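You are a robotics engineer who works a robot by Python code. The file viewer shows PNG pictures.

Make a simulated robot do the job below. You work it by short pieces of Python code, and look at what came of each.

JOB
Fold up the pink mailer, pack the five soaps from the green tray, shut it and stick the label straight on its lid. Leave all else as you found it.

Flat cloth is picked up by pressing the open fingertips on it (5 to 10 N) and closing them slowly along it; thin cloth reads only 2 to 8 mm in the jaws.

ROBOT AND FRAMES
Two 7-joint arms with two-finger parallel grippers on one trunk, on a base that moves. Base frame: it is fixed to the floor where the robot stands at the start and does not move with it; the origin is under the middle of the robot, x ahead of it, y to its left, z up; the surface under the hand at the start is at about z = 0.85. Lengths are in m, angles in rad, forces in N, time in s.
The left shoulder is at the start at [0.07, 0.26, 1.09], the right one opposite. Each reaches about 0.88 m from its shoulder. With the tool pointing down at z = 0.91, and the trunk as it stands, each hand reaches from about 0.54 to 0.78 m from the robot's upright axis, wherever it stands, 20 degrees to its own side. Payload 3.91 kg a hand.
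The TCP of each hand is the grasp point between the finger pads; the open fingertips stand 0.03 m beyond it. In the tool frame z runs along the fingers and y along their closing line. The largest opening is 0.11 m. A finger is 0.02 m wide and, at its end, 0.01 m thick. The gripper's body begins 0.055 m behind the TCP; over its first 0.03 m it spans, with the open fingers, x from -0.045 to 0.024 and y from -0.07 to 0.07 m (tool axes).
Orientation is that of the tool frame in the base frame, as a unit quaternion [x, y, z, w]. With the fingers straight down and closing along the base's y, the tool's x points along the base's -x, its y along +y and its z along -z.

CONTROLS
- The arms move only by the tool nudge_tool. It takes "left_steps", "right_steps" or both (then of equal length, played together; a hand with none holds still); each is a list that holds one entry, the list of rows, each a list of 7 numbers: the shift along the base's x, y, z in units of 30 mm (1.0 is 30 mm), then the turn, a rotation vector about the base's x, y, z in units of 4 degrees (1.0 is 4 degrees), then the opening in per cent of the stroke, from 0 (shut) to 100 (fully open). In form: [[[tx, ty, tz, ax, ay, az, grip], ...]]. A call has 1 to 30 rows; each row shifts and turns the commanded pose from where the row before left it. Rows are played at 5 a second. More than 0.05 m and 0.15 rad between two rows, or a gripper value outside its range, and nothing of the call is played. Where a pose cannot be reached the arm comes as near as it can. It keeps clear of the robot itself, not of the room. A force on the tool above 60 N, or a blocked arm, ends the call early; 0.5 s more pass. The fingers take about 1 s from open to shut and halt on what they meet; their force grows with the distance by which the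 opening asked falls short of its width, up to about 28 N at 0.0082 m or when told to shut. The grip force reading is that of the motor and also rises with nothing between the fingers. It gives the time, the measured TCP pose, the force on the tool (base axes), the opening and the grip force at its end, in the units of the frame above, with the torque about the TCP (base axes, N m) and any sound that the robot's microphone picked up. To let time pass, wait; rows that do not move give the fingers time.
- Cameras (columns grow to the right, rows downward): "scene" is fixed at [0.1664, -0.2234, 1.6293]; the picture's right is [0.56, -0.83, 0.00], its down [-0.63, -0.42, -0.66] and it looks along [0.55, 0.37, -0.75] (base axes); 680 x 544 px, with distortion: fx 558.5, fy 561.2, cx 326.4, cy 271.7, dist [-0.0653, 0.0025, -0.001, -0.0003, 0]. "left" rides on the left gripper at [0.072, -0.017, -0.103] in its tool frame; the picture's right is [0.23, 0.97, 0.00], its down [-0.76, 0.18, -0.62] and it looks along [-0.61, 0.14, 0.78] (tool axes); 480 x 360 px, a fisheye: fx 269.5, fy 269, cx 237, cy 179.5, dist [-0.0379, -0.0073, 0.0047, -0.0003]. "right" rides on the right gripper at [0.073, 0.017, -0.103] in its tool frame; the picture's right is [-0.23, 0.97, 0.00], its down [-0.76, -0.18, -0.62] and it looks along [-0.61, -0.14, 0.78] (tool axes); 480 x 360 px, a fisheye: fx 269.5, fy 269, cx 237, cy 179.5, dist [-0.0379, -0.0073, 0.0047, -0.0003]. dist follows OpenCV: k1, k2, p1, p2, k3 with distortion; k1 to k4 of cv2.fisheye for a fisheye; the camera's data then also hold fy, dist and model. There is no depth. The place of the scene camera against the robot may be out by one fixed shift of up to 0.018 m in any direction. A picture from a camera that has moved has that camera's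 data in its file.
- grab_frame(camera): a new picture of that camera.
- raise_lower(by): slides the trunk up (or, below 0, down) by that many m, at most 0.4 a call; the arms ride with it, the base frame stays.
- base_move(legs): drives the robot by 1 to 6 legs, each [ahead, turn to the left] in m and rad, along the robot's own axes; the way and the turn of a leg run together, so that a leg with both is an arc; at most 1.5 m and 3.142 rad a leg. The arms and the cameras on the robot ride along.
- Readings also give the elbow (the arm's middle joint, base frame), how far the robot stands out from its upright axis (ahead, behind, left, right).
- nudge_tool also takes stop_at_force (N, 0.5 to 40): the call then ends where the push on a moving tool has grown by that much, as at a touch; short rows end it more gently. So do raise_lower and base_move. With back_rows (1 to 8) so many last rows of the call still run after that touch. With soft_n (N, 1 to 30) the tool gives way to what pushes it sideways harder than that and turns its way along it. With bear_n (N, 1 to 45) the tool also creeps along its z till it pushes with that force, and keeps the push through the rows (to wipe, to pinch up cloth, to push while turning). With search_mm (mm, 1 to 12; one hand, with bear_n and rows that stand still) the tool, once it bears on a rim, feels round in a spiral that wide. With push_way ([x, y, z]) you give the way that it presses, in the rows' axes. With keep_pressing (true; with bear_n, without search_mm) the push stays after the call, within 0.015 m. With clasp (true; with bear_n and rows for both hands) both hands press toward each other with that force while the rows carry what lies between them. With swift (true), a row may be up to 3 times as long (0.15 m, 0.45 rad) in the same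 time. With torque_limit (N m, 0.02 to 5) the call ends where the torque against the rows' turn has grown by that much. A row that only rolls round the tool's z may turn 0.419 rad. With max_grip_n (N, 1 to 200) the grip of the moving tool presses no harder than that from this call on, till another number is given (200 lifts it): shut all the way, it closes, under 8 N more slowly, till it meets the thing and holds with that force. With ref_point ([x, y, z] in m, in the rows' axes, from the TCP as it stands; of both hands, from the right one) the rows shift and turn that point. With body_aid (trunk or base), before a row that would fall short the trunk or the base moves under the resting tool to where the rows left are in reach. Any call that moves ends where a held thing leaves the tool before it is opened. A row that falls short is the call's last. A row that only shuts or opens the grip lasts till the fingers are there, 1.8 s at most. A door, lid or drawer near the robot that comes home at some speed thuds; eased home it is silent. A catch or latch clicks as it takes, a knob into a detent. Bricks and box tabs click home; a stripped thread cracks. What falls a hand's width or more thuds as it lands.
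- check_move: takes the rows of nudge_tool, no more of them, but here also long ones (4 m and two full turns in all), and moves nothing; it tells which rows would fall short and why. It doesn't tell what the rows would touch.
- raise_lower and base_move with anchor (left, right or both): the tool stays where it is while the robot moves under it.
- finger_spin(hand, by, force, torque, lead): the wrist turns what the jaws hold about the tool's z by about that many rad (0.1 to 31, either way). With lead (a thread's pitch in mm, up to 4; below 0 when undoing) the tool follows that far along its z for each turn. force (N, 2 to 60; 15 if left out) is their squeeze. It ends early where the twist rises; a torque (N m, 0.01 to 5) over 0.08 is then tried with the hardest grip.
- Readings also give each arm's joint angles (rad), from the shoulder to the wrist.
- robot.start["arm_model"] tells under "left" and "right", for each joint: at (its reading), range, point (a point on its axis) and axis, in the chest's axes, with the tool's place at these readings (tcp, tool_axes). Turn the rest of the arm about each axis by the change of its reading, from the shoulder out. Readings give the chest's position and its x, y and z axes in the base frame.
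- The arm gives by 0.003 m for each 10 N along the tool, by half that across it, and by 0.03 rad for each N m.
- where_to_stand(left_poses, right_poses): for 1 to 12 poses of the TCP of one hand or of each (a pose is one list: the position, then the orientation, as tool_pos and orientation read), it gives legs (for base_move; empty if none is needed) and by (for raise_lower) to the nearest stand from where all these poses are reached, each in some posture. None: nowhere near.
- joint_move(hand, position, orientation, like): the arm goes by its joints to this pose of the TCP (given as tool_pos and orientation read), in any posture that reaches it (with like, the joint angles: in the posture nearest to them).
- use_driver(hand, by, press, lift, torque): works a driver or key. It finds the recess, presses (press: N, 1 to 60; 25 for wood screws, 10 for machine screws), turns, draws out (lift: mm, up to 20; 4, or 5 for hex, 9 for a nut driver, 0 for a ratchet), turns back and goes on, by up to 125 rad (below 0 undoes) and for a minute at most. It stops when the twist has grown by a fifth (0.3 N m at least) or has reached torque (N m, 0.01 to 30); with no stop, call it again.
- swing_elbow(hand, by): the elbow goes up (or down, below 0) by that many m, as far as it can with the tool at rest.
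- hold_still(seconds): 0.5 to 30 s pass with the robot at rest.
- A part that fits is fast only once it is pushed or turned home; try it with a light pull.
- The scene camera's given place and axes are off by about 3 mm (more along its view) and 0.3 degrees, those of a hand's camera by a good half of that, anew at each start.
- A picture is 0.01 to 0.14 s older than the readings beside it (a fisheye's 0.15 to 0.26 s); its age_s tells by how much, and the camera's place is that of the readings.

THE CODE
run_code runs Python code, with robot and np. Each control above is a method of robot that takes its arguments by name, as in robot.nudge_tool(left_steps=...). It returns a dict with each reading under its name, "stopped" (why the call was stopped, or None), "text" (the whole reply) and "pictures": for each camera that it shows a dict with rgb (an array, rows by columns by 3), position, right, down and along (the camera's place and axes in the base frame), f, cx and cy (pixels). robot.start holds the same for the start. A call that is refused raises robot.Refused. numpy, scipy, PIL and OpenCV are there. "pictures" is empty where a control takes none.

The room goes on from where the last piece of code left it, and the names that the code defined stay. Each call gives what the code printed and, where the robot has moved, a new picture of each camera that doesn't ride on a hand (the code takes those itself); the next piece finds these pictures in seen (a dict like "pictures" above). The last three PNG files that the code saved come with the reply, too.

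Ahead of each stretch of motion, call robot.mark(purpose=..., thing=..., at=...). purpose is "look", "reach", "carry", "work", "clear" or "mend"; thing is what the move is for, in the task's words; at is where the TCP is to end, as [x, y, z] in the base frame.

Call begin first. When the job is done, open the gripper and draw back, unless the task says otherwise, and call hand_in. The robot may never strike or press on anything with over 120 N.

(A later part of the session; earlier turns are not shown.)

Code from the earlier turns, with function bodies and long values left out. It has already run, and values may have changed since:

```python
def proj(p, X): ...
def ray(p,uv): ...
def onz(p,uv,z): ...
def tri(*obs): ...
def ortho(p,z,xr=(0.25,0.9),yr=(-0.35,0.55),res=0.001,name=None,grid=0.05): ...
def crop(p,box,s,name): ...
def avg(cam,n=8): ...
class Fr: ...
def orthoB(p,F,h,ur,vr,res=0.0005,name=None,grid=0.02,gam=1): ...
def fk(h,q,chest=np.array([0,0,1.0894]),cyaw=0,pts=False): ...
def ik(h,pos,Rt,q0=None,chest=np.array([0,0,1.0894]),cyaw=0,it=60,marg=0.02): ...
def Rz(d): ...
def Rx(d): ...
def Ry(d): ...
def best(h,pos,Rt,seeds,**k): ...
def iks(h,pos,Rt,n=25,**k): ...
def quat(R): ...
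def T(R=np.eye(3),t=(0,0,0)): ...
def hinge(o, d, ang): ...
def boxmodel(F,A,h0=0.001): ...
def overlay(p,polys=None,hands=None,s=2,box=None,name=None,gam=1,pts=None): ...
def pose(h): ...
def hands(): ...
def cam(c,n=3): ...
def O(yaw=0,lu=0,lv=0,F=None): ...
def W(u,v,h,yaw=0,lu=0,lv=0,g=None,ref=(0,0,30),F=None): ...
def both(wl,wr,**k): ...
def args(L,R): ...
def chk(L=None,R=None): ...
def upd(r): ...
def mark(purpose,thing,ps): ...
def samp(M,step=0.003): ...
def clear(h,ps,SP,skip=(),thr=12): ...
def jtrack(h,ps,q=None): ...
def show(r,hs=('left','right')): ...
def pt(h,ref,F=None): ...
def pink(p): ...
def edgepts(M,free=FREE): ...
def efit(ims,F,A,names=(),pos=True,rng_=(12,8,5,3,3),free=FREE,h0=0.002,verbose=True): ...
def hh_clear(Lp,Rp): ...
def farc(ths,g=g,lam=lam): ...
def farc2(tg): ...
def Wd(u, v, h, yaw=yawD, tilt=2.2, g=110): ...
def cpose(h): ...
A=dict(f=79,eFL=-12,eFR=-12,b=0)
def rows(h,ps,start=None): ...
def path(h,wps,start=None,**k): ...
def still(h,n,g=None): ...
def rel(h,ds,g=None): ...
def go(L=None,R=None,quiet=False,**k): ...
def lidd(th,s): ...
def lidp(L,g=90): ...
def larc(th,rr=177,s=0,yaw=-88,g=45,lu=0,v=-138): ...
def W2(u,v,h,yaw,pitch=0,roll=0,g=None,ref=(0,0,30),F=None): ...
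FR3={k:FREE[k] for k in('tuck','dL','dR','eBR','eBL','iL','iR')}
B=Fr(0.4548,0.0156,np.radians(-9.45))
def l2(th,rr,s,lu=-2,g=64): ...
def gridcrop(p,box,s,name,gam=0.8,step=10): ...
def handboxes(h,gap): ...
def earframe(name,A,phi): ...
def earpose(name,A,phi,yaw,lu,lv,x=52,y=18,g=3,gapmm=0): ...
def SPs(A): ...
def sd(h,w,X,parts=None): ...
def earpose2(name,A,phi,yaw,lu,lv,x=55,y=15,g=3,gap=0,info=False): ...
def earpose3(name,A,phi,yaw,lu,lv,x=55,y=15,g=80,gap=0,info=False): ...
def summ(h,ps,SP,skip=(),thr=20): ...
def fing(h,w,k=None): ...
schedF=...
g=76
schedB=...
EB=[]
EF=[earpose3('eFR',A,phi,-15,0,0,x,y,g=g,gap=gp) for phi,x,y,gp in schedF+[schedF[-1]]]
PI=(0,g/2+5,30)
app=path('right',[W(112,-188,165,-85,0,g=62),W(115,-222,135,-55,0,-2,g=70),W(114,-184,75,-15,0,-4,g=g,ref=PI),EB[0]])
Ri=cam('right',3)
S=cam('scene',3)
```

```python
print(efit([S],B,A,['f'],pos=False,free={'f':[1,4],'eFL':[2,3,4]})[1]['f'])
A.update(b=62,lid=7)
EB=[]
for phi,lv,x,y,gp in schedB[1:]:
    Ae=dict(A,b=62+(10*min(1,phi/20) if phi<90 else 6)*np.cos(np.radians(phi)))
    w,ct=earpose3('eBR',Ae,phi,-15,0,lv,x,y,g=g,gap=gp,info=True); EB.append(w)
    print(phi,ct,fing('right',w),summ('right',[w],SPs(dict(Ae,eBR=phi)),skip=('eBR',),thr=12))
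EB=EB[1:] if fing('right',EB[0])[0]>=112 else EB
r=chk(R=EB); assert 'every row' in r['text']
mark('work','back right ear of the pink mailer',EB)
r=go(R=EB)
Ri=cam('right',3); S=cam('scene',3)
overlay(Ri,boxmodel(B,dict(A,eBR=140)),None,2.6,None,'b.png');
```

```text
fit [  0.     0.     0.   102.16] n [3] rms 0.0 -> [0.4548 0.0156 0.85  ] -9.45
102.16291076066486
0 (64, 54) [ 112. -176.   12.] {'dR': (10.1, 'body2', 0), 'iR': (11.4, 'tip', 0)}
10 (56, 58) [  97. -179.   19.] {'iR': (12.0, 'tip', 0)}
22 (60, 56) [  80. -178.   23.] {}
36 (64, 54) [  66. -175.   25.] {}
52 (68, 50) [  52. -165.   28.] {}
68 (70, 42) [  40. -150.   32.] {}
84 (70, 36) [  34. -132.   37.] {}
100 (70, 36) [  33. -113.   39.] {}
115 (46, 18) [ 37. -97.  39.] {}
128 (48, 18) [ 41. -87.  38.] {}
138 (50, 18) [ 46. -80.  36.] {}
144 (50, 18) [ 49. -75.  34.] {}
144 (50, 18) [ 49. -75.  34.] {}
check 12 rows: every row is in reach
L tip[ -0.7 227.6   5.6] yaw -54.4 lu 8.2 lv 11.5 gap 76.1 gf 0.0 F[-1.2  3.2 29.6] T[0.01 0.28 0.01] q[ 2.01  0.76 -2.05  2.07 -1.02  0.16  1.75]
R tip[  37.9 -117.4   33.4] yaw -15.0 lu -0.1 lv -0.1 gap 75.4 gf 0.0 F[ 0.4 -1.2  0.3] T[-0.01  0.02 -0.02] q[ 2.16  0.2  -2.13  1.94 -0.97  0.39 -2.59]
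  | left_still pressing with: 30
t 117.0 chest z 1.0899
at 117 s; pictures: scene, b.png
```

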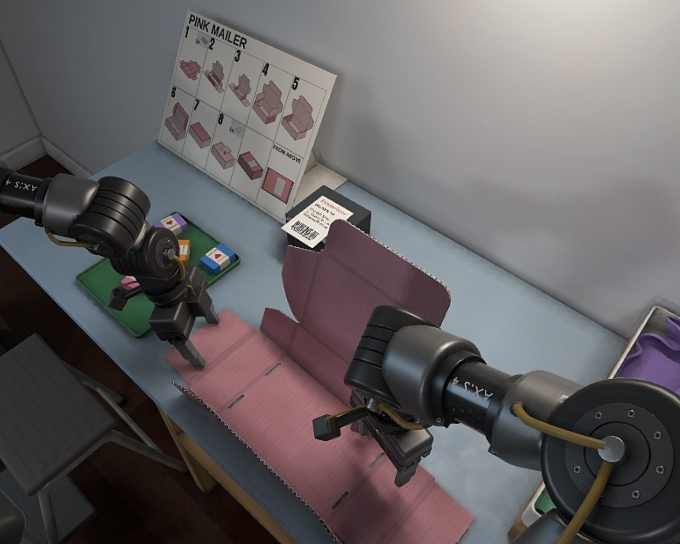

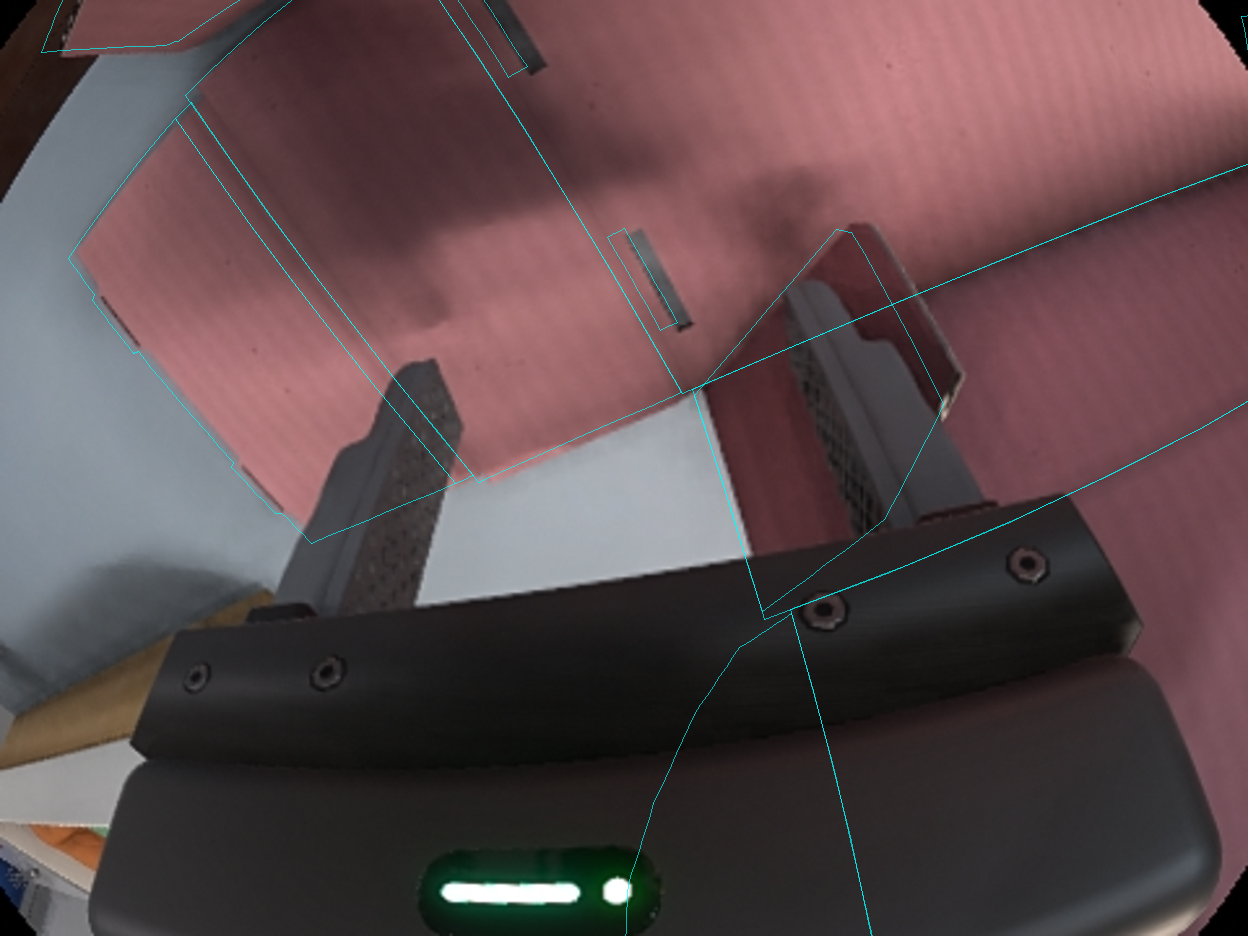

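```python
Ae=dict(A,b=66)
more=[earpose3('eBR',Ae,phi,-15,lu,0,54,13,g=g) for phi,lu in((152,2),(160,4),(162,4))]
ret=[earpose3('eBR',dict(A,b=64),phi,-15,lu,0,54,14,g=g,gap=gp) for phi,lu,gp in((152,3,0),(134,1,0),(112,0,0),(90,0,2),(72,0,5))]
def Wf(u,v,h,g=76,yaw=-15,lu=0,lv=0,h_='right'): return W(u,v,h,yaw,lu,lv,g=g,ref=(0,(1 if h_=='right' else -1)*(g/2+5),30))
schedF=[(-12,60,22,8),(-12,60,22,0),(0,59,21,0),(15,58,20,0),(32,56,18,0),(50,55,16,0),(68,54,15,0),(86,54,15,0),(104,54,15,0),(121,54,15,0),(137,54,15,0),(150,54,15,0),(159,54,15,0),(162,54,15,0)]
EF=[earpose3('eFR',dict(A,f=79+(4*np.cos(np.radians(phi)))),phi,-15,0,0,x,y,g=g,gap=gp) for phi,x,y,gp in schedF]
rnd=path('right',[Wf(-30,-200,28),Wf(-100,-208,22),Wf(-120,-190,18),EF[0]],start=ret[-1],ease=False,v=0.03)
print(summ('right',more,SPs(dict(Ae,eBR=160,b=70)),skip=('eBR',)))
print(summ('right',rnd,SPs(dict(A,eBR=78))),[fing('right',w).tolist() for w in rnd])
r=chk(R=more+ret+rnd); chk(R=[rnd[-1]]+EF[1:]); print(jtrack('right',more+ret+rnd))
```

```text
{'b': (16.5, 'tip', 2), 'lid': (18.4, 'motor', 2)}
{'eFR': (5.4, 'fin', 6)} [[19.0, -175.0, 32.0], [-6.0, -192.0, 30.0], [-33.0, -201.0, 28.0], [-64.0, -205.0, 26.0], [-93.0, -208.0, 23.0], [-118.0, -195.0, 18.0], [-114.0, -167.0, 19.0]]
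check 15 rows: right hand would fall short: row 12, 13, 14 (row 12: joint 4 at its end (1 is at the shoulder); short by 0.008 m and 0.0 rad; the last pose is in reach with the trunk moved by -0.15 m; with body_aid the robot looks for a place from which the rows are in reach)
check 14 rows: right hand would fall short: row 1, 2, 3, 4 (row 1: joint 3, 4 at its end (1 is at the shoulder); short by 0.034 m and 0.0 rad; another posture of the arm reaches the last pose; with body_aid the robot looks for a place from which the rows are in reach)
(array([ 2.51,  0.02, -2.57,  2.51, -0.34,  0.17, -2.27]), np.float64(0.0366))
at 117 s; pictures: scene
```

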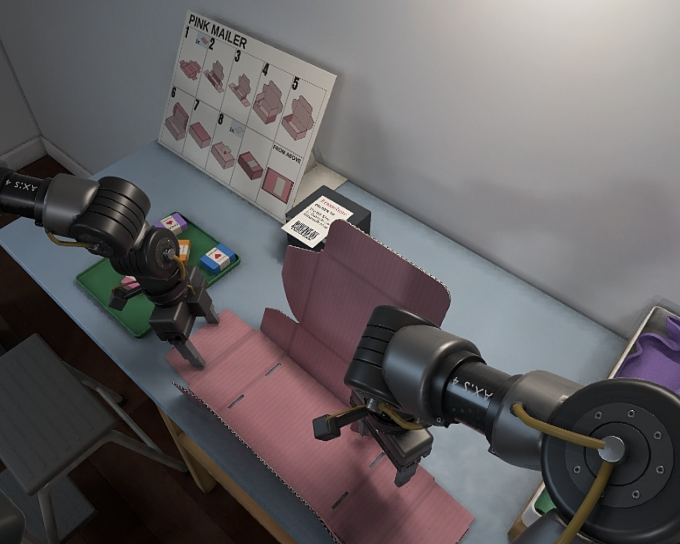

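```python
def mkEF(name,A,lu0=-11):
    out=[]
    for phi,x,y,gp in schedF:
        lu=lu0*np.clip((70-phi)/60,0,1)
        out.append(earpose3(name,dict(A,f=79+(4*np.cos(np.radians(phi)))),phi,-15,lu,0,x-5,y+4*(phi<40),g=3,gap=gp))
    return out
EF=mkEF('eFR',A)
rnd=path('right',[W(-30,-202,30,-15,-4,g=40),W(-98,-208,26,-15,-11,g=6),W(-126,-192,24,-15,-11,g=3),EF[0]],start=ret[-1],ease=False,v=0.028)
print(summ('right',rnd,SPs(dict(A,eBR=78))),[fing('right',w).tolist() for w in rnd+EF])
r=chk(R=more+ret+rnd); chk(R=more+ret+rnd+EF[1:]); print(jtrack('right',more+ret+rnd))
```

```text
{'eFR': (5.0, 'fin', 6)} [[13.0, -164.0, 32.0], [-16.0, -175.0, 30.0], [-45.0, -185.0, 28.0], [-75.0, -194.0, 27.0], [-102.0, -200.0, 25.0], [-124.0, -186.0, 24.0], [-121.0, -160.0, 22.0], [-121.0, -160.0, 22.0], [-113.0, -162.0, 23.0], [-104.0, -167.0, 23.0], [-90.0, -171.0, 24.0], [-71.0, -169.0, 24.0], [-52.0, -161.0, 21.0], [-38.0, -146.0, 23.0], [-31.0, -130.0, 25.0], [-28.0, -114.0, 27.0], [-31.0, -98.0, 27.0], [-38.0, -86.0, 26.0], [-45.0, -77.0, 25.0], [-51.0, -72.0, 23.0], [-54.0, -70.0, 23.0]]
check 15 rows: every row is in reach
check 28 rows: every row is in reach
(array([ 2.17,  0.3 , -2.04,  2.43, -0.84,  0.33, -2.2 ]), np.float64(0.0002))
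at 117 s; pictures: scene
```

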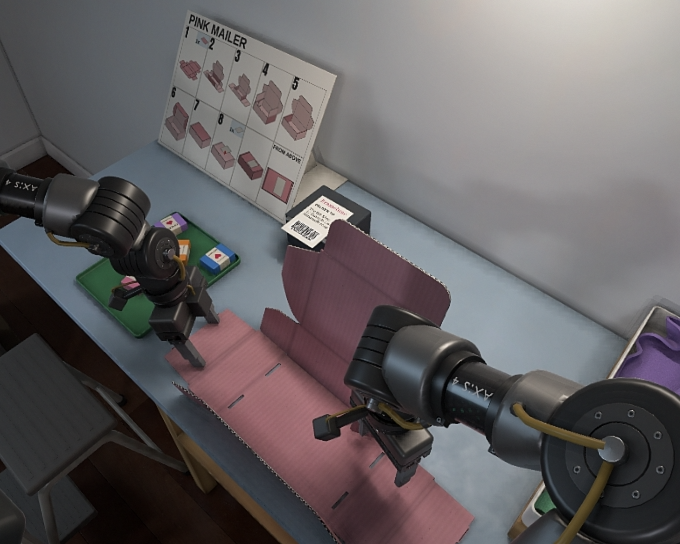

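```python
ret=[earpose3('eBR',dict(A,b=64),phi,-15,lu,0,54,14,g=gg,gap=gp) for phi,lu,gp,gg in((152,3,0,72),(134,1,0,62),(112,0,0,50),(90,0,3,38),(72,0,7,26))]
rnd=path('right',[W(-25,-200,30,-15,-4,g=3),W(-95,-214,26,-15,-11,g=3),W(-127,-198,24,-15,-11,g=3),EF[0]],start=ret[-1],ease=False,v=0.024)
r=chk(R=more+ret+rnd); assert 'every row' in r['text']
r=go(R=more+ret[:4],quiet=True)
mark('reach','front right ear of the pink mailer',rnd)
r=go(R=ret[4:]+rnd)
Ri=cam('right',3); S=cam('scene',3)
pol=boxmodel(B,A); pol.update({f'e{a}':boxmodel(B,dict(A,eBR=a))['eBR'] for a in(70,90)}); del pol['eBR']
overlay(Ri,pol,hands()[1:],2.6,None,'b.png'); overlay(S,pol,None,3.4,(130,200,520,544),'c.png');
```

```text
check 17 rows: every row is in reach
L tip[ -0.7 227.6   5.6] yaw -54.5 lu 8.2 lv 11.5 gap 76.1 gf 0.0 F[-1.1  5.6 28.8] T[ 0.06  0.31 -0.03] q[ 2.01  0.76 -2.05  2.07 -1.03  0.16  1.75]
R tip[-123.8 -166.5   22.4] yaw -14.9 lu -10.8 lv 0.2 gap 3.0 gf 0.0 F[-0.1 -0.2 -0.9] T[ 0.02 -0.01 -0.01] q[ 2.18  0.29 -2.04  2.43 -0.84  0.34 -2.2 ]
  | left_still pressing with: 30
t 121.5 chest z 1.0889
at 122 s; pictures: scene, b.png, c.png
```

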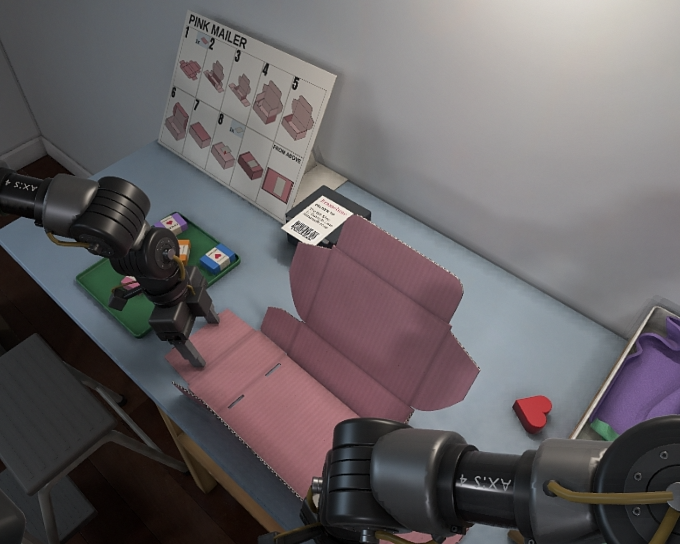

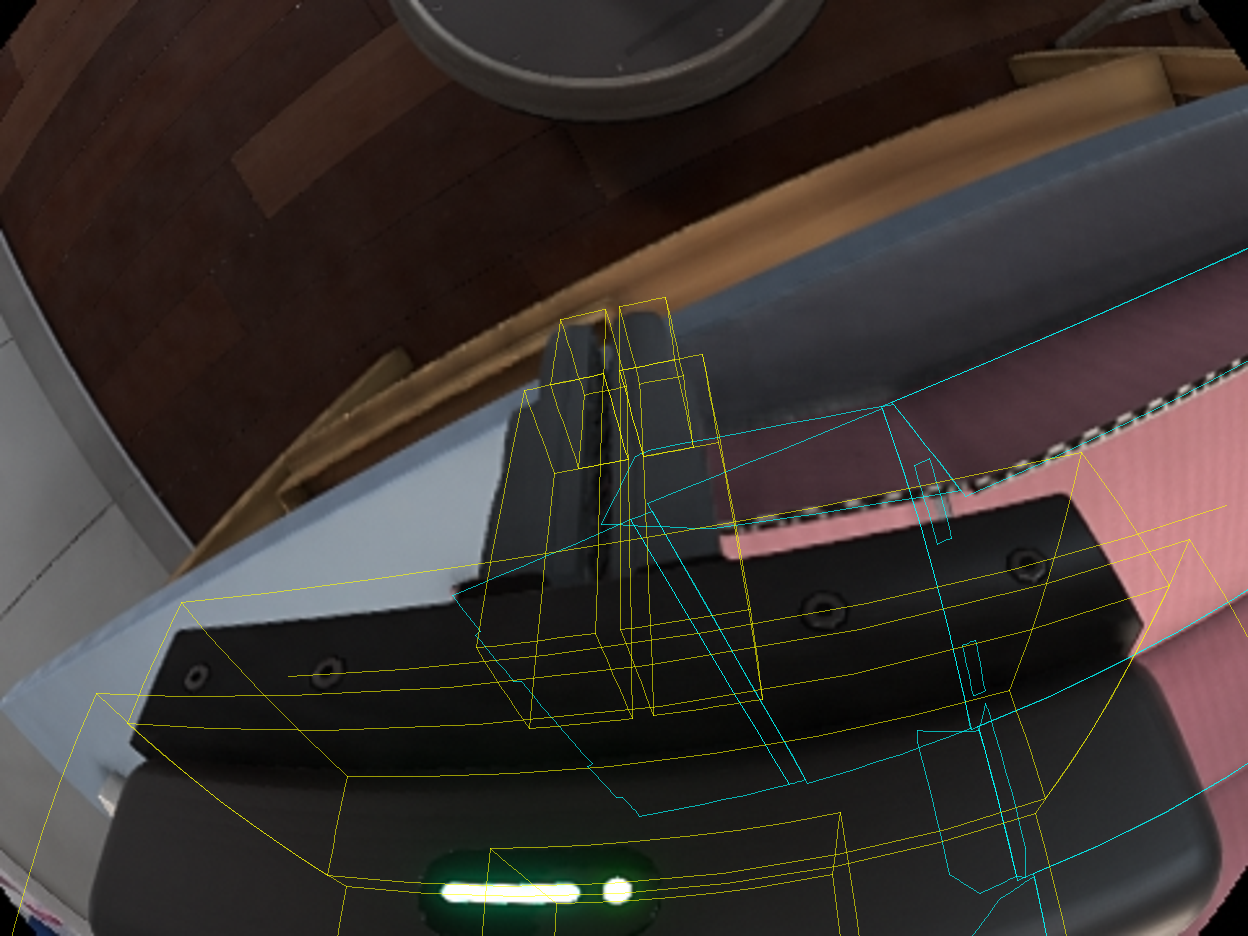

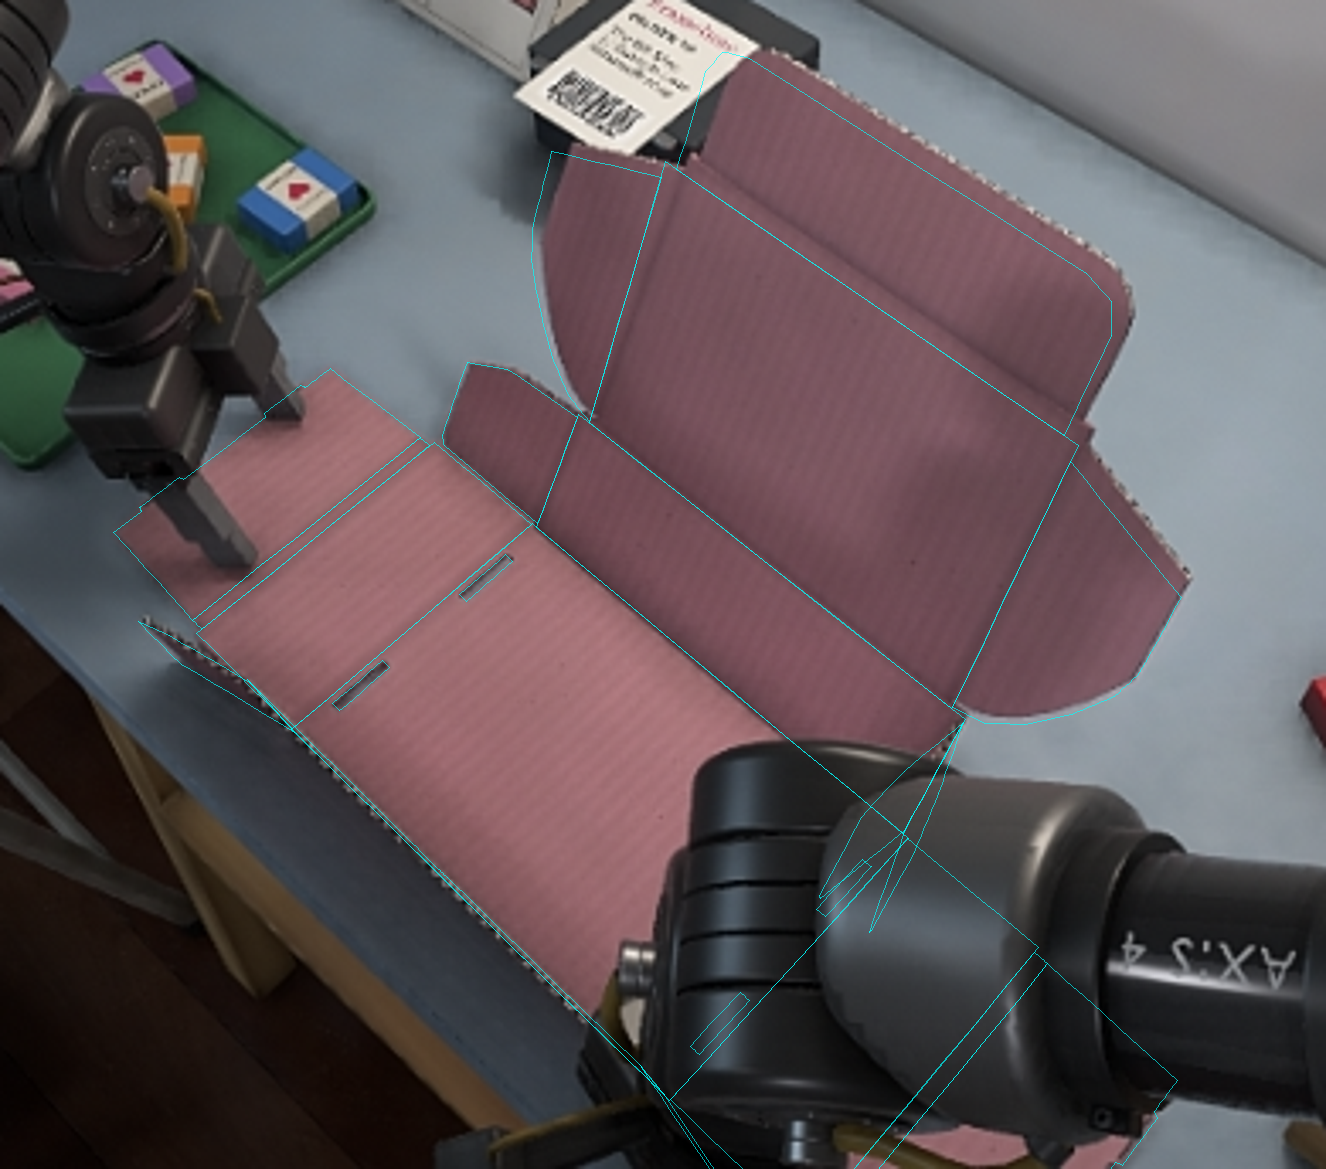

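```python
A.update(b=58,lid=7,f=77,eBR=86)
up=[earpose3('eFR',A,phi,-15,0,0,49,y,g=3) for phi,y in((154,17),(138,26),(118,42),(102,60),(96,76))]
to=path('right',[W(-15,-85,92,-15,g=30),W(0,-48,60,-15,g=76),W(0,-45,7,-15,g=76)],start=up[-1],ease=True)
print([fing('right',w).tolist() for w in up+to]); print(summ('right',to,SPs(dict(A,eFR=86)),skip=('base',)))
r=chk(R=EF[1:]+up+to); assert 'every row' in r['text']
mark('work','front right ear of the pink mailer',EF)
r=go(R=EF[1:]+up,quiet=True)
mark('reach','base of the pink mailer (hold)',to)
r=go(R=to)
Ri=cam('right',3); S=cam('scene',3)
A.update(eFR=86)
overlay(Ri,boxmodel(B,A),None,2.6,None,'b.png'); overlay(S,boxmodel(B,A),None,3.4,(130,200,520,544),'c.png');
```

```text
[-234.0, 1750.0, 60.0], [-232.0, 1737.0, 61.0], [-231.0, 1724.0, 61.0], [-229.0, 1710.0, 61.0], [-228.0, 1697.0, 61.0], [-226.0, 1684.0, 62.0], [-225.0, 1671.0, 62.0], [-223.0, 1658.0, 62.0], [-222.0, 1645.0, 62.0], [-221.0, 1632.0, 63.0], [-219.0, 1619.0, 63.0], [-218.0, 1607.0, 63.0], [-216.0, 1594.0, 64.0], [-215.0, 1581.0, 64.0], [-213.0, 1569.0, 64.0], [-212.0, 1556.0, 64.0], [-210.0, 1544.0, 65.0], [-209.0, 1531.0, 65.0], [-208.0, 1519.0, 65.0], [-206.0, 1507.0, 65.0], [-205.0, 1495.0, 66.0], [-203.0, 1482.0, 66.0], [-202.0, 1470.0, 66.0], [-201.0, 1458.0, 66.0], [-199.0, 1446.0, 67.0], [-198.0, 1434.0, 67.0], [-197.0, 1423.0, 67.0], [-195.0, 1411.0, 67.0], [-194.0, 1399.0, 68.0], [-192.0, 1387.0, 68.0], [-191.0, 1376.0, 68.0], [-190.0, 1364.0, 68.0], [-188.0, 1353.0, 68.0], [-187.0, 1341.0, 69.0], [-186.0, 1330.0, 69.0], [-185.0, 1319.0, 69.0], [-183.0, 1307.0, 69.0], [-182.0, 1296.0, 70.0], [-181.0, 1285.0, 70.0], [-179.0, 1274.0, 70.0], [-178.0, 1263.0, 70.0], [-177.0, 1252.0, 71.0], [-176.0, 1241.0, 71.0], [-174.0, 1230.0, 71.0], [-173.0, 1219.0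, 71.0], [-172.0, 1209.0, 71.0], [-170.0, 1198.0, 72.0], [-169.0, 1187.0, 72.0], [-168.0, 1177.0, 72.0], [-167.0, 1166.0, 72.0], [-166.0, 1156.0, 72.0], [-164.0, 1145.0, 73.0], [-163.0, 1135.0, 73.0], [-162.0, 1125.0, 73.0], [-161.0, 1115.0, 73.0], [-160.0, 1104.0, 73.0], [-158.0, 1094.0, 74.0], [-157.0, 1084.0, 74.0], [-156.0, 1074.0, 74.0], [-155.0, 1064.0, 74.0], [-154.0, 1054.0, 74.0], [-152.0, 1044.0, 75.0], [-151.0, 1035.0, 75.0], [-150.0, 1025.0, 75.0], [-149.0, 1015.0, 75.0], [-148.0, 1006.0, 75.0], [-147.0, 996.0, 76.0], [-146.0, 987.0, 76.0], [-144.0, 977.0, 76.0], [-143.0, 968.0, 76.0], [-142.0, 958.0, 76.0], [-141.0, 949.0, 76.0], [-140.0, 940.0, 77.0], [-139.0, 931.0, 77.0], [-138.0, 921.0, 77.0], [-137.0, 912.0, 77.0], [-136.0, 903.0, 77.0], [-135.0, 894.0, 77.0], [-134.0, 885.0, 78.0], [-132.0, 876.0, 78.0], [-131.0, 868.0, 78.0], [-130.0, 859.0, 78.0], [-129.0, 850.0, 78.0], [-128.0, 841.0, 78.0], [-127.0, 833.0, 79.0], [-126.0, 824.0, 79.0], [-125.0, 816.0, 79.0], [-124.0, 807.0, 79.0], [-123.0, 799.0, 79.0], [-122.0, 790.0, 79.0], [-121.0, 782.0, 80.0], [-120.0, 774.0, 80.0], [-119.0, 766.0, 80.0], [-118.0, 757.0, 80.0], [-117.0, 749.0, 80.0], [-116.0, 741.0, 80.0], [-115.0, 733.0, 80.0], [-114.0, 725.0, 81.0], [-113.0, 717.0, 81.0], [-112.0, 710.0, 81.0], [-111.0, 702.0, 81.0], [-110.0, 694.0, 81.0], [-110.0, 686.0, 81.0], [-109.0, 679.0, 81.0], [-108.0, 671.0, 82.0], [-107.0, 663.0, 82.0], [-106.0, 656.0, 82.0], [-105.0, 648.0, 82.0], [-104.0, 641.0, 82.0], [-103.0, 634.0, 82.0], [-102.0, 626.0, 82.0], [-101.0, 619.0, 82.0], [-100.0, 612.0, 83.0], [-99.0, 605.0, 83.0], [-99.0, 597.0, 83.0], [-98.0, 590.0, 83.0], [-97.0, 583.0, 83.0], [-96.0, 576.0, 83.0], [-95.0, 569.0, 83.0], [-94.0, 562.0, 83.0], [-93.0, 556.0, 84.0], [-93.0, 549.0, 84.0], [-92.0, 542.0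, 84.0], [-91.0, 535.0, 84.0], [-90.0, 529.0, 84.0], [-89.0, 522.0, 84.0], [-88.0, 515.0, 84.0], [-88.0, 509.0, 84.0], [-87.0, 502.0, 84.0], [-86.0, 496.0, 85.0], [-85.0, 490.0, 85.0], [-84.0, 483.0, 85.0], [-84.0, 477.0, 85.0], [-83.0, 471.0, 85.0], [-82.0, 464.0, 85.0], [-81.0, 458.0, 85.0], [-81.0, 452.0, 85.0], [-80.0, 446.0, 85.0], [-79.0, 440.0, 85.0], [-78.0, 434.0, 86.0], [-77.0, 428.0, 86.0], [-77.0, 422.0, 86.0], [-76.0, 416.0, 86.0], [-75.0, 410.0, 86.0], [-75.0, 405.0, 86.0], [-74.0, 399.0, 86.0], [-73.0, 393.0, 86.0], [-72.0, 388.0, 86.0], [-72.0, 382.0, 86.0], [-71.0, 376.0, 87.0], [-70.0, 371.0, 87.0], [-70.0, 365.0, 87.0], [-69.0, 360.0, 87.0], [-68.0, 355.0, 87.0], [-67.0, 349.0, 87.0], [-67.0, 344.0, 87.0], [-66.0, 339.0, 87.0], [-65.0, 333.0, 87.0], [-65.0, 328.0, 87.0], [-64.0, 323.0, 87.0], [-63.0, 318.0, 87.0], [-63.0, 313.0, 88.0], [-62.0, 308.0, 88.0], [-61.0, 303.0, 88.0], [-61.0, 298.0, 88.0], [-60.0, 293.0, 88.0], [-60.0, 288.0, 88.0], [-59.0, 283.0, 88.0], [-58.0, 279.0, 88.0], [-58.0, 274.0, 88.0], [-57.0, 269.0, 88.0], [-56.0, 265.0, 88.0], [-56.0, 260.0, 88.0], [-55.0, 255.0, 88.0], [-55.0, 251.0, 88.0], [-54.0, 246.0, 88.0], [-54.0, 242.0, 89.0], [-53.0, 237.0, 89.0], [-52.0, 233.0, 89.0], [-52.0, 229.0, 89.0], [-51.0, 224.0, 89.0], [-51.0, 220.0, 89.0], [-50.0, 216.0, 89.0], [-50.0, 212.0, 89.0], [-49.0, 208.0, 89.0], [-48.0, 203.0, 89.0], [-48.0, 199.0, 89.0], [-47.0, 195.0, 89.0], [-47.0, 191.0, 89.0], [-46.0, 187.0, 89.0], [-46.0, 183.0, 89.0], [-45.0, 179.0, 89.0], [-45.0, 176.0, 89.0], [-44.0, 172.0, 90.0], [-44.0, 168.0, 90.0], [-43.0, 164.0, 90.0], [-43.0, 161.0, 90.0], [-42.0, 157.0, 90.0], [-42.0, 153.0, 90.0], [-41.0, 150.0, 90.0], [-41.0, 146.0, 90.0], [-40.0, 143.0, 90.0], [-40.0, 139.0, 90.0], [-39.0, 136.0, 90.0], [-39.0, 132.0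, 90.0], [-38.0, 129.0, 90.0], [-38.0, 125.0, 90.0], [-38.0, 122.0, 90.0], [-37.0, 119.0, 90.0], [-37.0, 116.0, 90.0], [-36.0, 112.0, 90.0], [-36.0, 109.0, 90.0], [-35.0, 106.0, 90.0], [-35.0, 103.0, 90.0], [-34.0, 100.0, 90.0], [-34.0, 97.0, 91.0], [-34.0, 94.0, 91.0], [-33.0, 91.0, 91.0], [-33.0, 88.0, 91.0], [-32.0, 85.0, 91.0], [-32.0, 82.0, 91.0], [-32.0, 79.0, 91.0], [-31.0, 76.0, 91.0], [-31.0, 74.0, 91.0], [-30.0, 71.0, 91.0], [-30.0, 68.0, 91.0], [-30.0, 65.0, 91.0], [-29.0, 63.0, 91.0], [-29.0, 60.0, 91.0], [-29.0, 58.0, 91.0], [-28.0, 55.0, 91.0], [-28.0, 52.0, 91.0], [-27.0, 50.0, 91.0], [-27.0, 47.0, 91.0], [-27.0, 45.0, 91.0], [-26.0, 43.0, 91.0], [-26.0, 40.0, 91.0], [-26.0, 38.0, 91.0], [-25.0, 36.0, 91.0], [-25.0, 33.0, 91.0], [-25.0, 31.0, 91.0], [-24.0, 29.0, 91.0], [-24.0, 27.0, 91.0], [-24.0, 24.0, 91.0], [-24.0, 22.0, 91.0], [-23.0, 20.0, 91.0], [-23.0, 18.0, 91.0], [-23.0, 16.0, 91.0], [-22.0, 14.0, 91.0], [-22.0, 12.0, 91.0], [-22.0, 10.0, 91.0], [-21.0, 8.0, 91.0], [-21.0, 6.0, 91.0], [-21.0, 4.0, 92.0], [-21.0, 3.0, 92.0], [-20.0, 1.0, 92.0], [-20.0, -1.0, 92.0], [-20.0, -3.0, 92.0], [-20.0, -4.0, 92.0], [-19.0, -6.0, 92.0], [-19.0, -8.0, 92.0], [-19.0, -10.0, 92.0], [-19.0, -11.0, 92.0], [-18.0, -13.0, 92.0], [-18.0, -14.0, 92.0], [-18.0, -16.0, 92.0], [-18.0, -17.0, 92.0], [-17.0, -19.0, 92.0], [-17.0, -20.0, 92.0], [-17.0, -22.0, 92.0], [-17.0, -23.0, 92.0], [-17.0, -25.0, 92.0], [-16.0, -26.0, 92.0], [-16.0, -27.0, 92.0], [-16.0, -29.0, 92.0], [-16.0, -30.0, 92.0], [-16.0, -31.0, 92.0], [-15.0, -32.0, 92.0], [-15.0, -34.0, 92.0], [-15.0, -35.0, 92.0], [-15.0, -36.0, 92.0], [-15.0, -37.0, 92.0], [-14.0, -38.0, 92.0], [-14.0, -39.0, 92.0], [-14.0, -40.0, 92.0], [-14.0, -41.0, 92.0], [-14.0, -42.0, 92.0], [-14.0, -43.0, 92.0], [-14.0, -44.0, 92.0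], [-13.0, -45.0, 92.0], [-13.0, -46.0, 92.0], [-13.0, -47.0, 92.0], [-13.0, -48.0, 92.0], [-13.0, -49.0, 92.0], [-13.0, -50.0, 92.0], [-13.0, -50.0, 92.0], [-12.0, -51.0, 92.0], [-12.0, -52.0, 92.0], [-12.0, -53.0, 92.0], [-12.0, -53.0, 92.0], [-12.0, -54.0, 92.0], [-12.0, -55.0, 92.0], [-12.0, -55.0, 92.0], [-12.0, -56.0, 92.0], [-12.0, -57.0, 92.0], [-11.0, -57.0, 92.0], [-11.0, -58.0, 92.0], [-11.0, -58.0, 92.0], [-11.0, -59.0, 92.0], [-11.0, -59.0, 92.0], [-11.0, -60.0, 92.0], [-11.0, -60.0, 92.0], [-11.0, -61.0, 92.0], [-11.0, -61.0, 92.0], [-11.0, -62.0, 92.0], [-11.0, -62.0, 92.0], [-11.0, -62.0, 92.0], [-10.0, -63.0, 92.0], [-10.0, -63.0, 92.0], [-10.0, -63.0, 92.0], [-10.0, -64.0, 92.0], [-10.0, -64.0, 92.0], [-10.0, -64.0, 92.0], [-10.0, -64.0, 92.0], [-10.0, -65.0, 92.0], [-10.0, -65.0, 92.0], [-10.0, -65.0, 92.0], [-10.0, -65.0, 92.0], [-10.0, -65.0, 92.0], [-10.0, -65.0, 92.0], [-10.0, -65.0, 92.0], [-10.0, -66.0, 92.0], [-10.0, -66.0, 92.0], [-10.0, -66.0, 92.0], [-10.0, -66.0, 92.0], [-10.0, -66.0, 92.0], [-10.0, -66.0, 92.0], [-7.0, -57.0, 90.0], [3.0, -31.0, 78.0], [10.0, -9.0, 63.0], [11.0, -5.0, 48.0], [11.0, -4.0, 30.0], [11.0, -4.0, 14.0], [11.0, -3.0, 7.0]]
{}
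Traceback (most recent call last):
  File "code65", line 6, in <module>
    r=chk(R=EF[1:]+up+to); assert 'every row' in r['text']
  File "code10", line 44, in chk
    r=robot.check_move(**args(L,R)); print('check',len(L or R),'rows:',r['text'][:900]); return r
Refused: the rows must be a list of 1 to 30 entries
at 122 s; pictures: none, as the robot has not moved
```

```python
up=[earpose3('eFR',A,phi,-15,0,0,49,y,g=3) for phi,y in((154,17),(138,26),(120,40))]
print([fing('right',w).tolist() for w in up])
up+=[W(-34,-118,68,-15,g=3),W(-30,-120,86,-15,g=3)]
to=path('right',[W(-15,-85,94,-15,g=30),W(0,-48,60,-15,g=76),W(0,-45,7,-15,g=76)],start=up[-1],ease=True)
print([fing('right',w).tolist() for w in to][:15]); print(summ('right',to,SPs(dict(A,eFR=86)),skip=('base',)))
r=chk(R=EF[1:]+up+to)
```

```text
[[-48.0, -74.0, 25.0], [-40.0, -85.0, 36.0], [-37.0, -99.0, 51.0]]
[[-23.0, -101.0, 90.0], [-13.0, -74.0, 94.0], [-0.0, -40.0, 87.0], [10.0, -10.0, 65.0], [11.0, -5.0, 41.0], [11.0, -4.0, 18.0], [11.0, -3.0, 7.0]]
{'eFR': (18.2, 'tip', 0)}
check 25 rows: every row is in reach
at 122 s; pictures: scene
```

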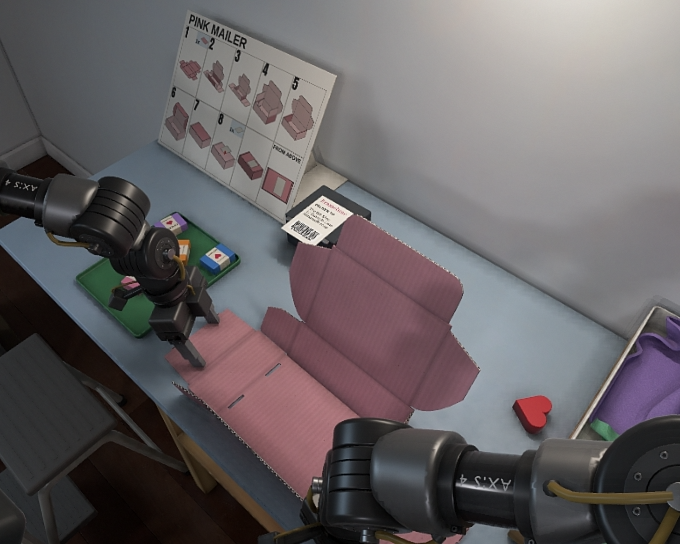

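```python
to=path('right',[W(-15,-85,94,-15,g=30),W(0,-44,60,-15,g=76),W(0,-40,8,-15,g=76)],start=up[-1],ease=True)
mark('work','front right ear of the pink mailer',EF)
r=go(R=EF[1:]+up,quiet=True)
mark('reach','base of the pink mailer (hold)',to)
r=go(R=to)
Ri=cam('right',3); S=cam('scene',3)
A.update(eFR=86)
overlay(Ri,boxmodel(B,A),None,2.6,None,'b.png'); overlay(S,boxmodel(B,A),None,3.4,(130,200,520,544),'c.png');
```

```text
L tip[ -0.7 227.6   5.6] yaw -54.4 lu 8.2 lv 11.5 gap 76.1 gf 0.1 F[-1.   3.2 28.3] T[-0.02  0.25  0.03] q[ 2.01  0.76 -2.05  2.07 -1.03  0.16  1.75]
R tip[  2.8 -39.7   8.5] yaw -14.8 lu -0.0 lv 0.2 gap 75.8 gf 0.1 F[-0.1  0.5  0.6] T[-0.    0.01 -0.01] q[ 2.11 -0.01 -2.09  1.88 -0.92  0.37 -2.42]
  | left_still pressing with: 30
t 127.5 chest z 1.0891
at 128 s; pictures: scene, b.png, c.png
```

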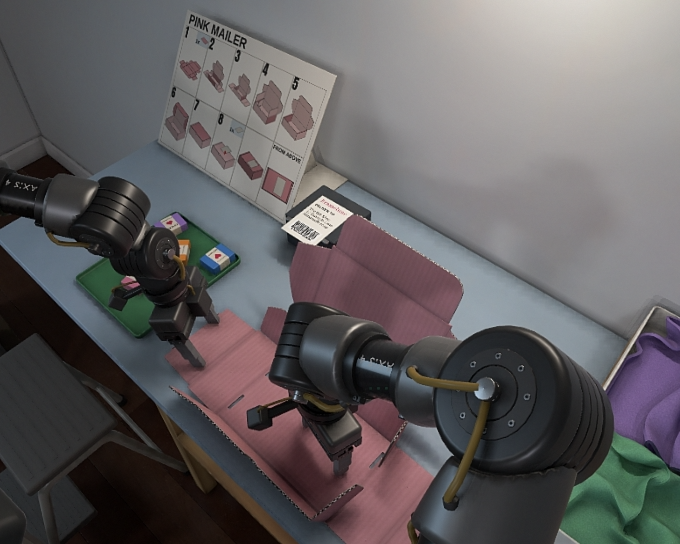

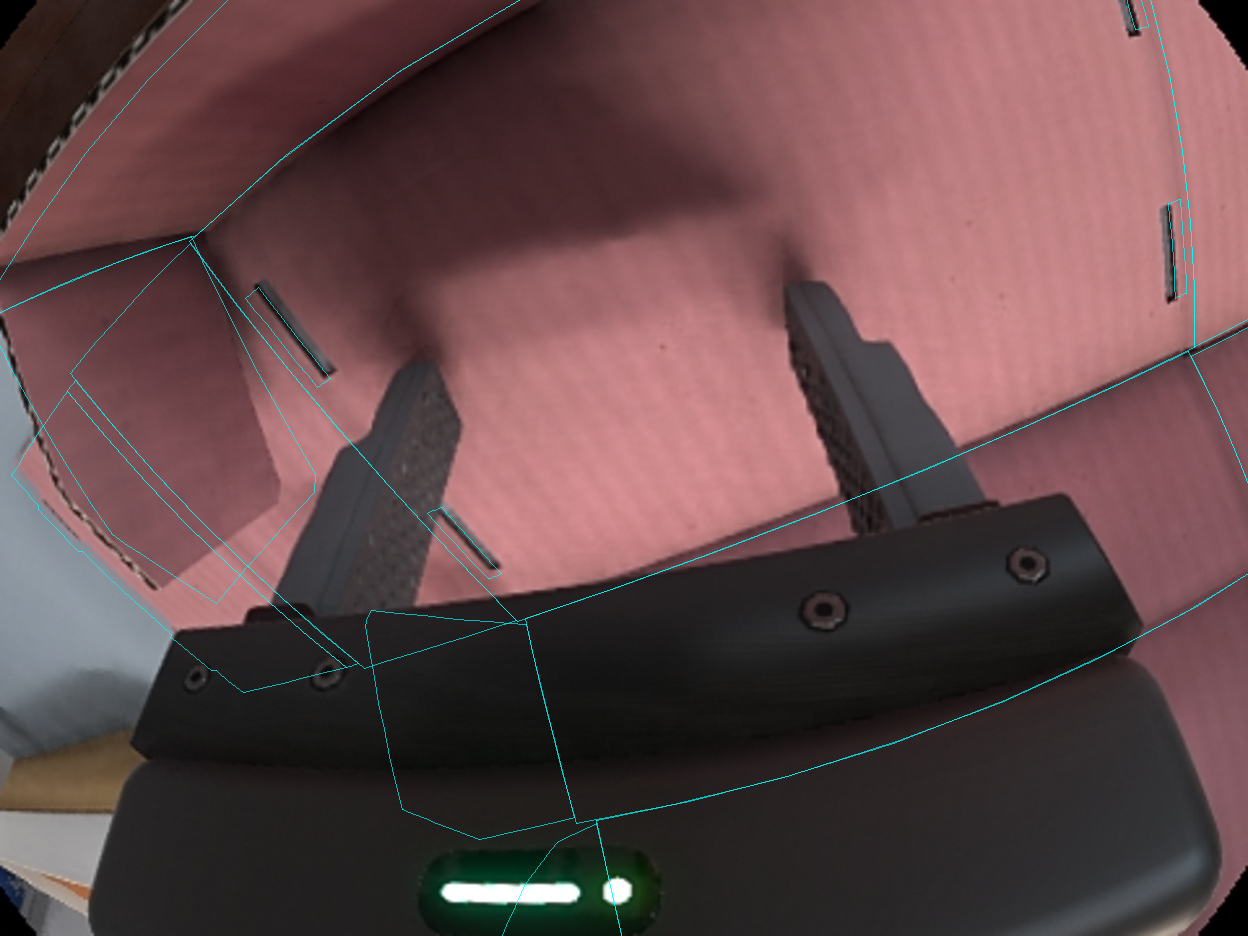

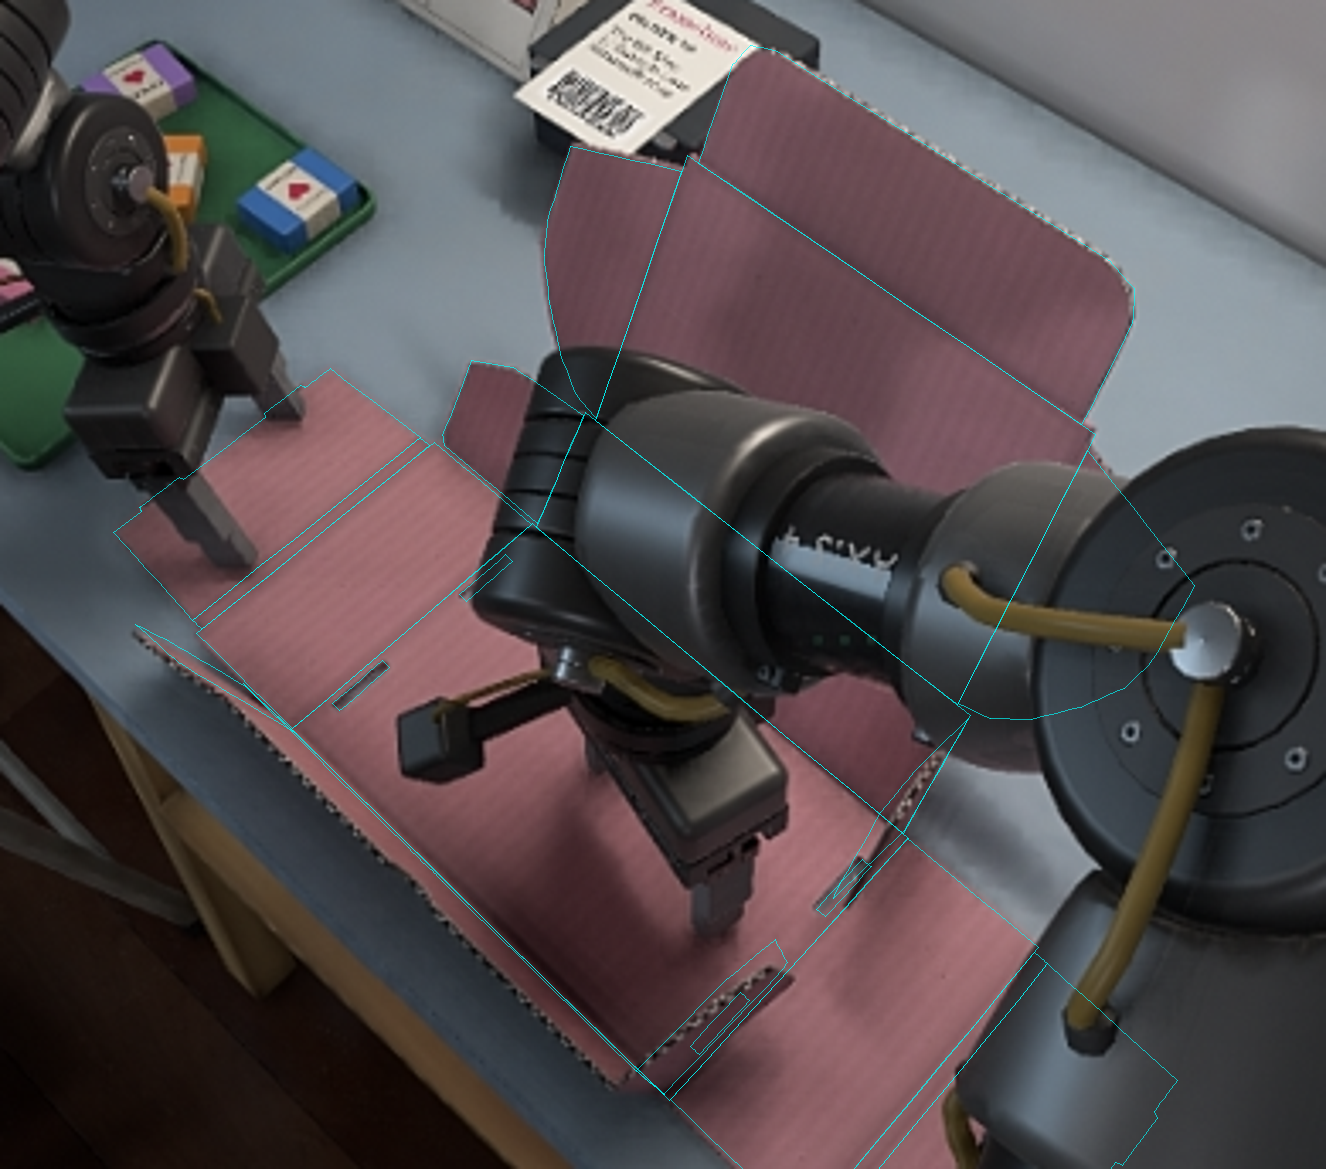

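```python
import inspect
from PIL import Image
ps=cam('scene',4); pl=cam('left',3); pr=cam('right',3)
Image.fromarray(ps['rgb'].astype(np.uint8)).resize((1360,1088),Image.LANCZOS).save('s.png')
Image.fromarray(np.hstack([pl['rgb'],pr['rgb']]).astype(np.uint8)).resize((1920,720),Image.LANCZOS).save('h.png')
print(A)
names=[k for k,v in globals().items() if callable(v) and getattr(v,'__module__',None) in (None,'__main__',__name__) and not k.startswith('_')]
print(names)
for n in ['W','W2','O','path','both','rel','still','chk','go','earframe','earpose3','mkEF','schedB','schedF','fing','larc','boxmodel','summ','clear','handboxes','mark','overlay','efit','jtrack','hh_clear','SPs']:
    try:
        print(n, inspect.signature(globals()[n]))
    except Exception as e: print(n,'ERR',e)
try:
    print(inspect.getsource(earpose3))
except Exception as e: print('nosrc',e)
```

```text
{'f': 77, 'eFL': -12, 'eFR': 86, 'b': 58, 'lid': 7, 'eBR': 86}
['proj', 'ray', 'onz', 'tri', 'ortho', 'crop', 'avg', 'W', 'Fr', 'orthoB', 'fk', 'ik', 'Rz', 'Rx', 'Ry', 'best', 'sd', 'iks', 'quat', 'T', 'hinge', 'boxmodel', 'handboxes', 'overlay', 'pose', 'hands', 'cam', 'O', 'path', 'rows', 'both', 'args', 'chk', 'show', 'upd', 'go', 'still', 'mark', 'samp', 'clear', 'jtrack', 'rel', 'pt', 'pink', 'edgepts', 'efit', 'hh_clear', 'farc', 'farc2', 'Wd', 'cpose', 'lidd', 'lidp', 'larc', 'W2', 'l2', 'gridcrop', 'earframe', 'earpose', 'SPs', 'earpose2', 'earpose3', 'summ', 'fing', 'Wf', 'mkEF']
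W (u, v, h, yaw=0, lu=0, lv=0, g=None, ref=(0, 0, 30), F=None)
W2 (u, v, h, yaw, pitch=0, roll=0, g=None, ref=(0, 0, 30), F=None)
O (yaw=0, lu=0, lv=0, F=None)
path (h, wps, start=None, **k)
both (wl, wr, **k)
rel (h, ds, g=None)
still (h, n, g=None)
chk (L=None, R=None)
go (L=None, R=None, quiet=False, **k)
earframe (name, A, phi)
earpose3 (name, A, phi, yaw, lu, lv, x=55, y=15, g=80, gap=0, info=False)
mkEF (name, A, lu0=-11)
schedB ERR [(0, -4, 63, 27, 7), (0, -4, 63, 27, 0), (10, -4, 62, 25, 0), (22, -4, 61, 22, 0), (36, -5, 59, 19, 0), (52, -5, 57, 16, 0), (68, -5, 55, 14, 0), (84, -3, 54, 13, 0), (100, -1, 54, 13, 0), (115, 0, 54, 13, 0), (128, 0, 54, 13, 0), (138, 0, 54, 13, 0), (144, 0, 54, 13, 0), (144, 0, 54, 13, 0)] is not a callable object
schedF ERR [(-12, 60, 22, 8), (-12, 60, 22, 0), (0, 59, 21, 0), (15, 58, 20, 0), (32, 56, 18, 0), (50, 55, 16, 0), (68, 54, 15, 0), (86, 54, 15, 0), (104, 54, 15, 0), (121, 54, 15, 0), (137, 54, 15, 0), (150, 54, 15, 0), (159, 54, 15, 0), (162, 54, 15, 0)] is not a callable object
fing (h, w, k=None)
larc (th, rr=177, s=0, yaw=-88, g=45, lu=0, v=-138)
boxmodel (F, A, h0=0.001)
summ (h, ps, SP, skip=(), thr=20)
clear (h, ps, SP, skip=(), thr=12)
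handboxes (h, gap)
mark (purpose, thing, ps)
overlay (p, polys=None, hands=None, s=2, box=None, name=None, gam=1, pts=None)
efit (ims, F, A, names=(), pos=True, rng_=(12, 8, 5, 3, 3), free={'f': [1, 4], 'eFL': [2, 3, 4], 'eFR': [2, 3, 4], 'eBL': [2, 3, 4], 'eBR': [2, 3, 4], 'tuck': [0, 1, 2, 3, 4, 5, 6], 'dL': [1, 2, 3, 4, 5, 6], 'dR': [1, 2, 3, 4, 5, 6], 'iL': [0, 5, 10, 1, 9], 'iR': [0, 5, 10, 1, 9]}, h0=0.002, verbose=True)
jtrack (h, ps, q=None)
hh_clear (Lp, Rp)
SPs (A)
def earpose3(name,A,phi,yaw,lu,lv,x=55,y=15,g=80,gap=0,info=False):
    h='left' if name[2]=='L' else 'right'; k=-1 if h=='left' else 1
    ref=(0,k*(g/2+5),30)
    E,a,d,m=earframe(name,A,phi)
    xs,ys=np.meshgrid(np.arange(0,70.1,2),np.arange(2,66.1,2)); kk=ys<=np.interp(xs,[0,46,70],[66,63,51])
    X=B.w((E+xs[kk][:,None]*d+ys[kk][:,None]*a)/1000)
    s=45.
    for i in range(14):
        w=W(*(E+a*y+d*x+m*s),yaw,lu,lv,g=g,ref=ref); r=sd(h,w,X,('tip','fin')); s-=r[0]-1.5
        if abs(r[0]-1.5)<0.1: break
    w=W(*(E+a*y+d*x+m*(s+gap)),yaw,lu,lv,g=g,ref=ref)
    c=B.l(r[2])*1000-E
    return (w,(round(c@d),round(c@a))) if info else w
at 128 s; pictures: s.png, h.png
```

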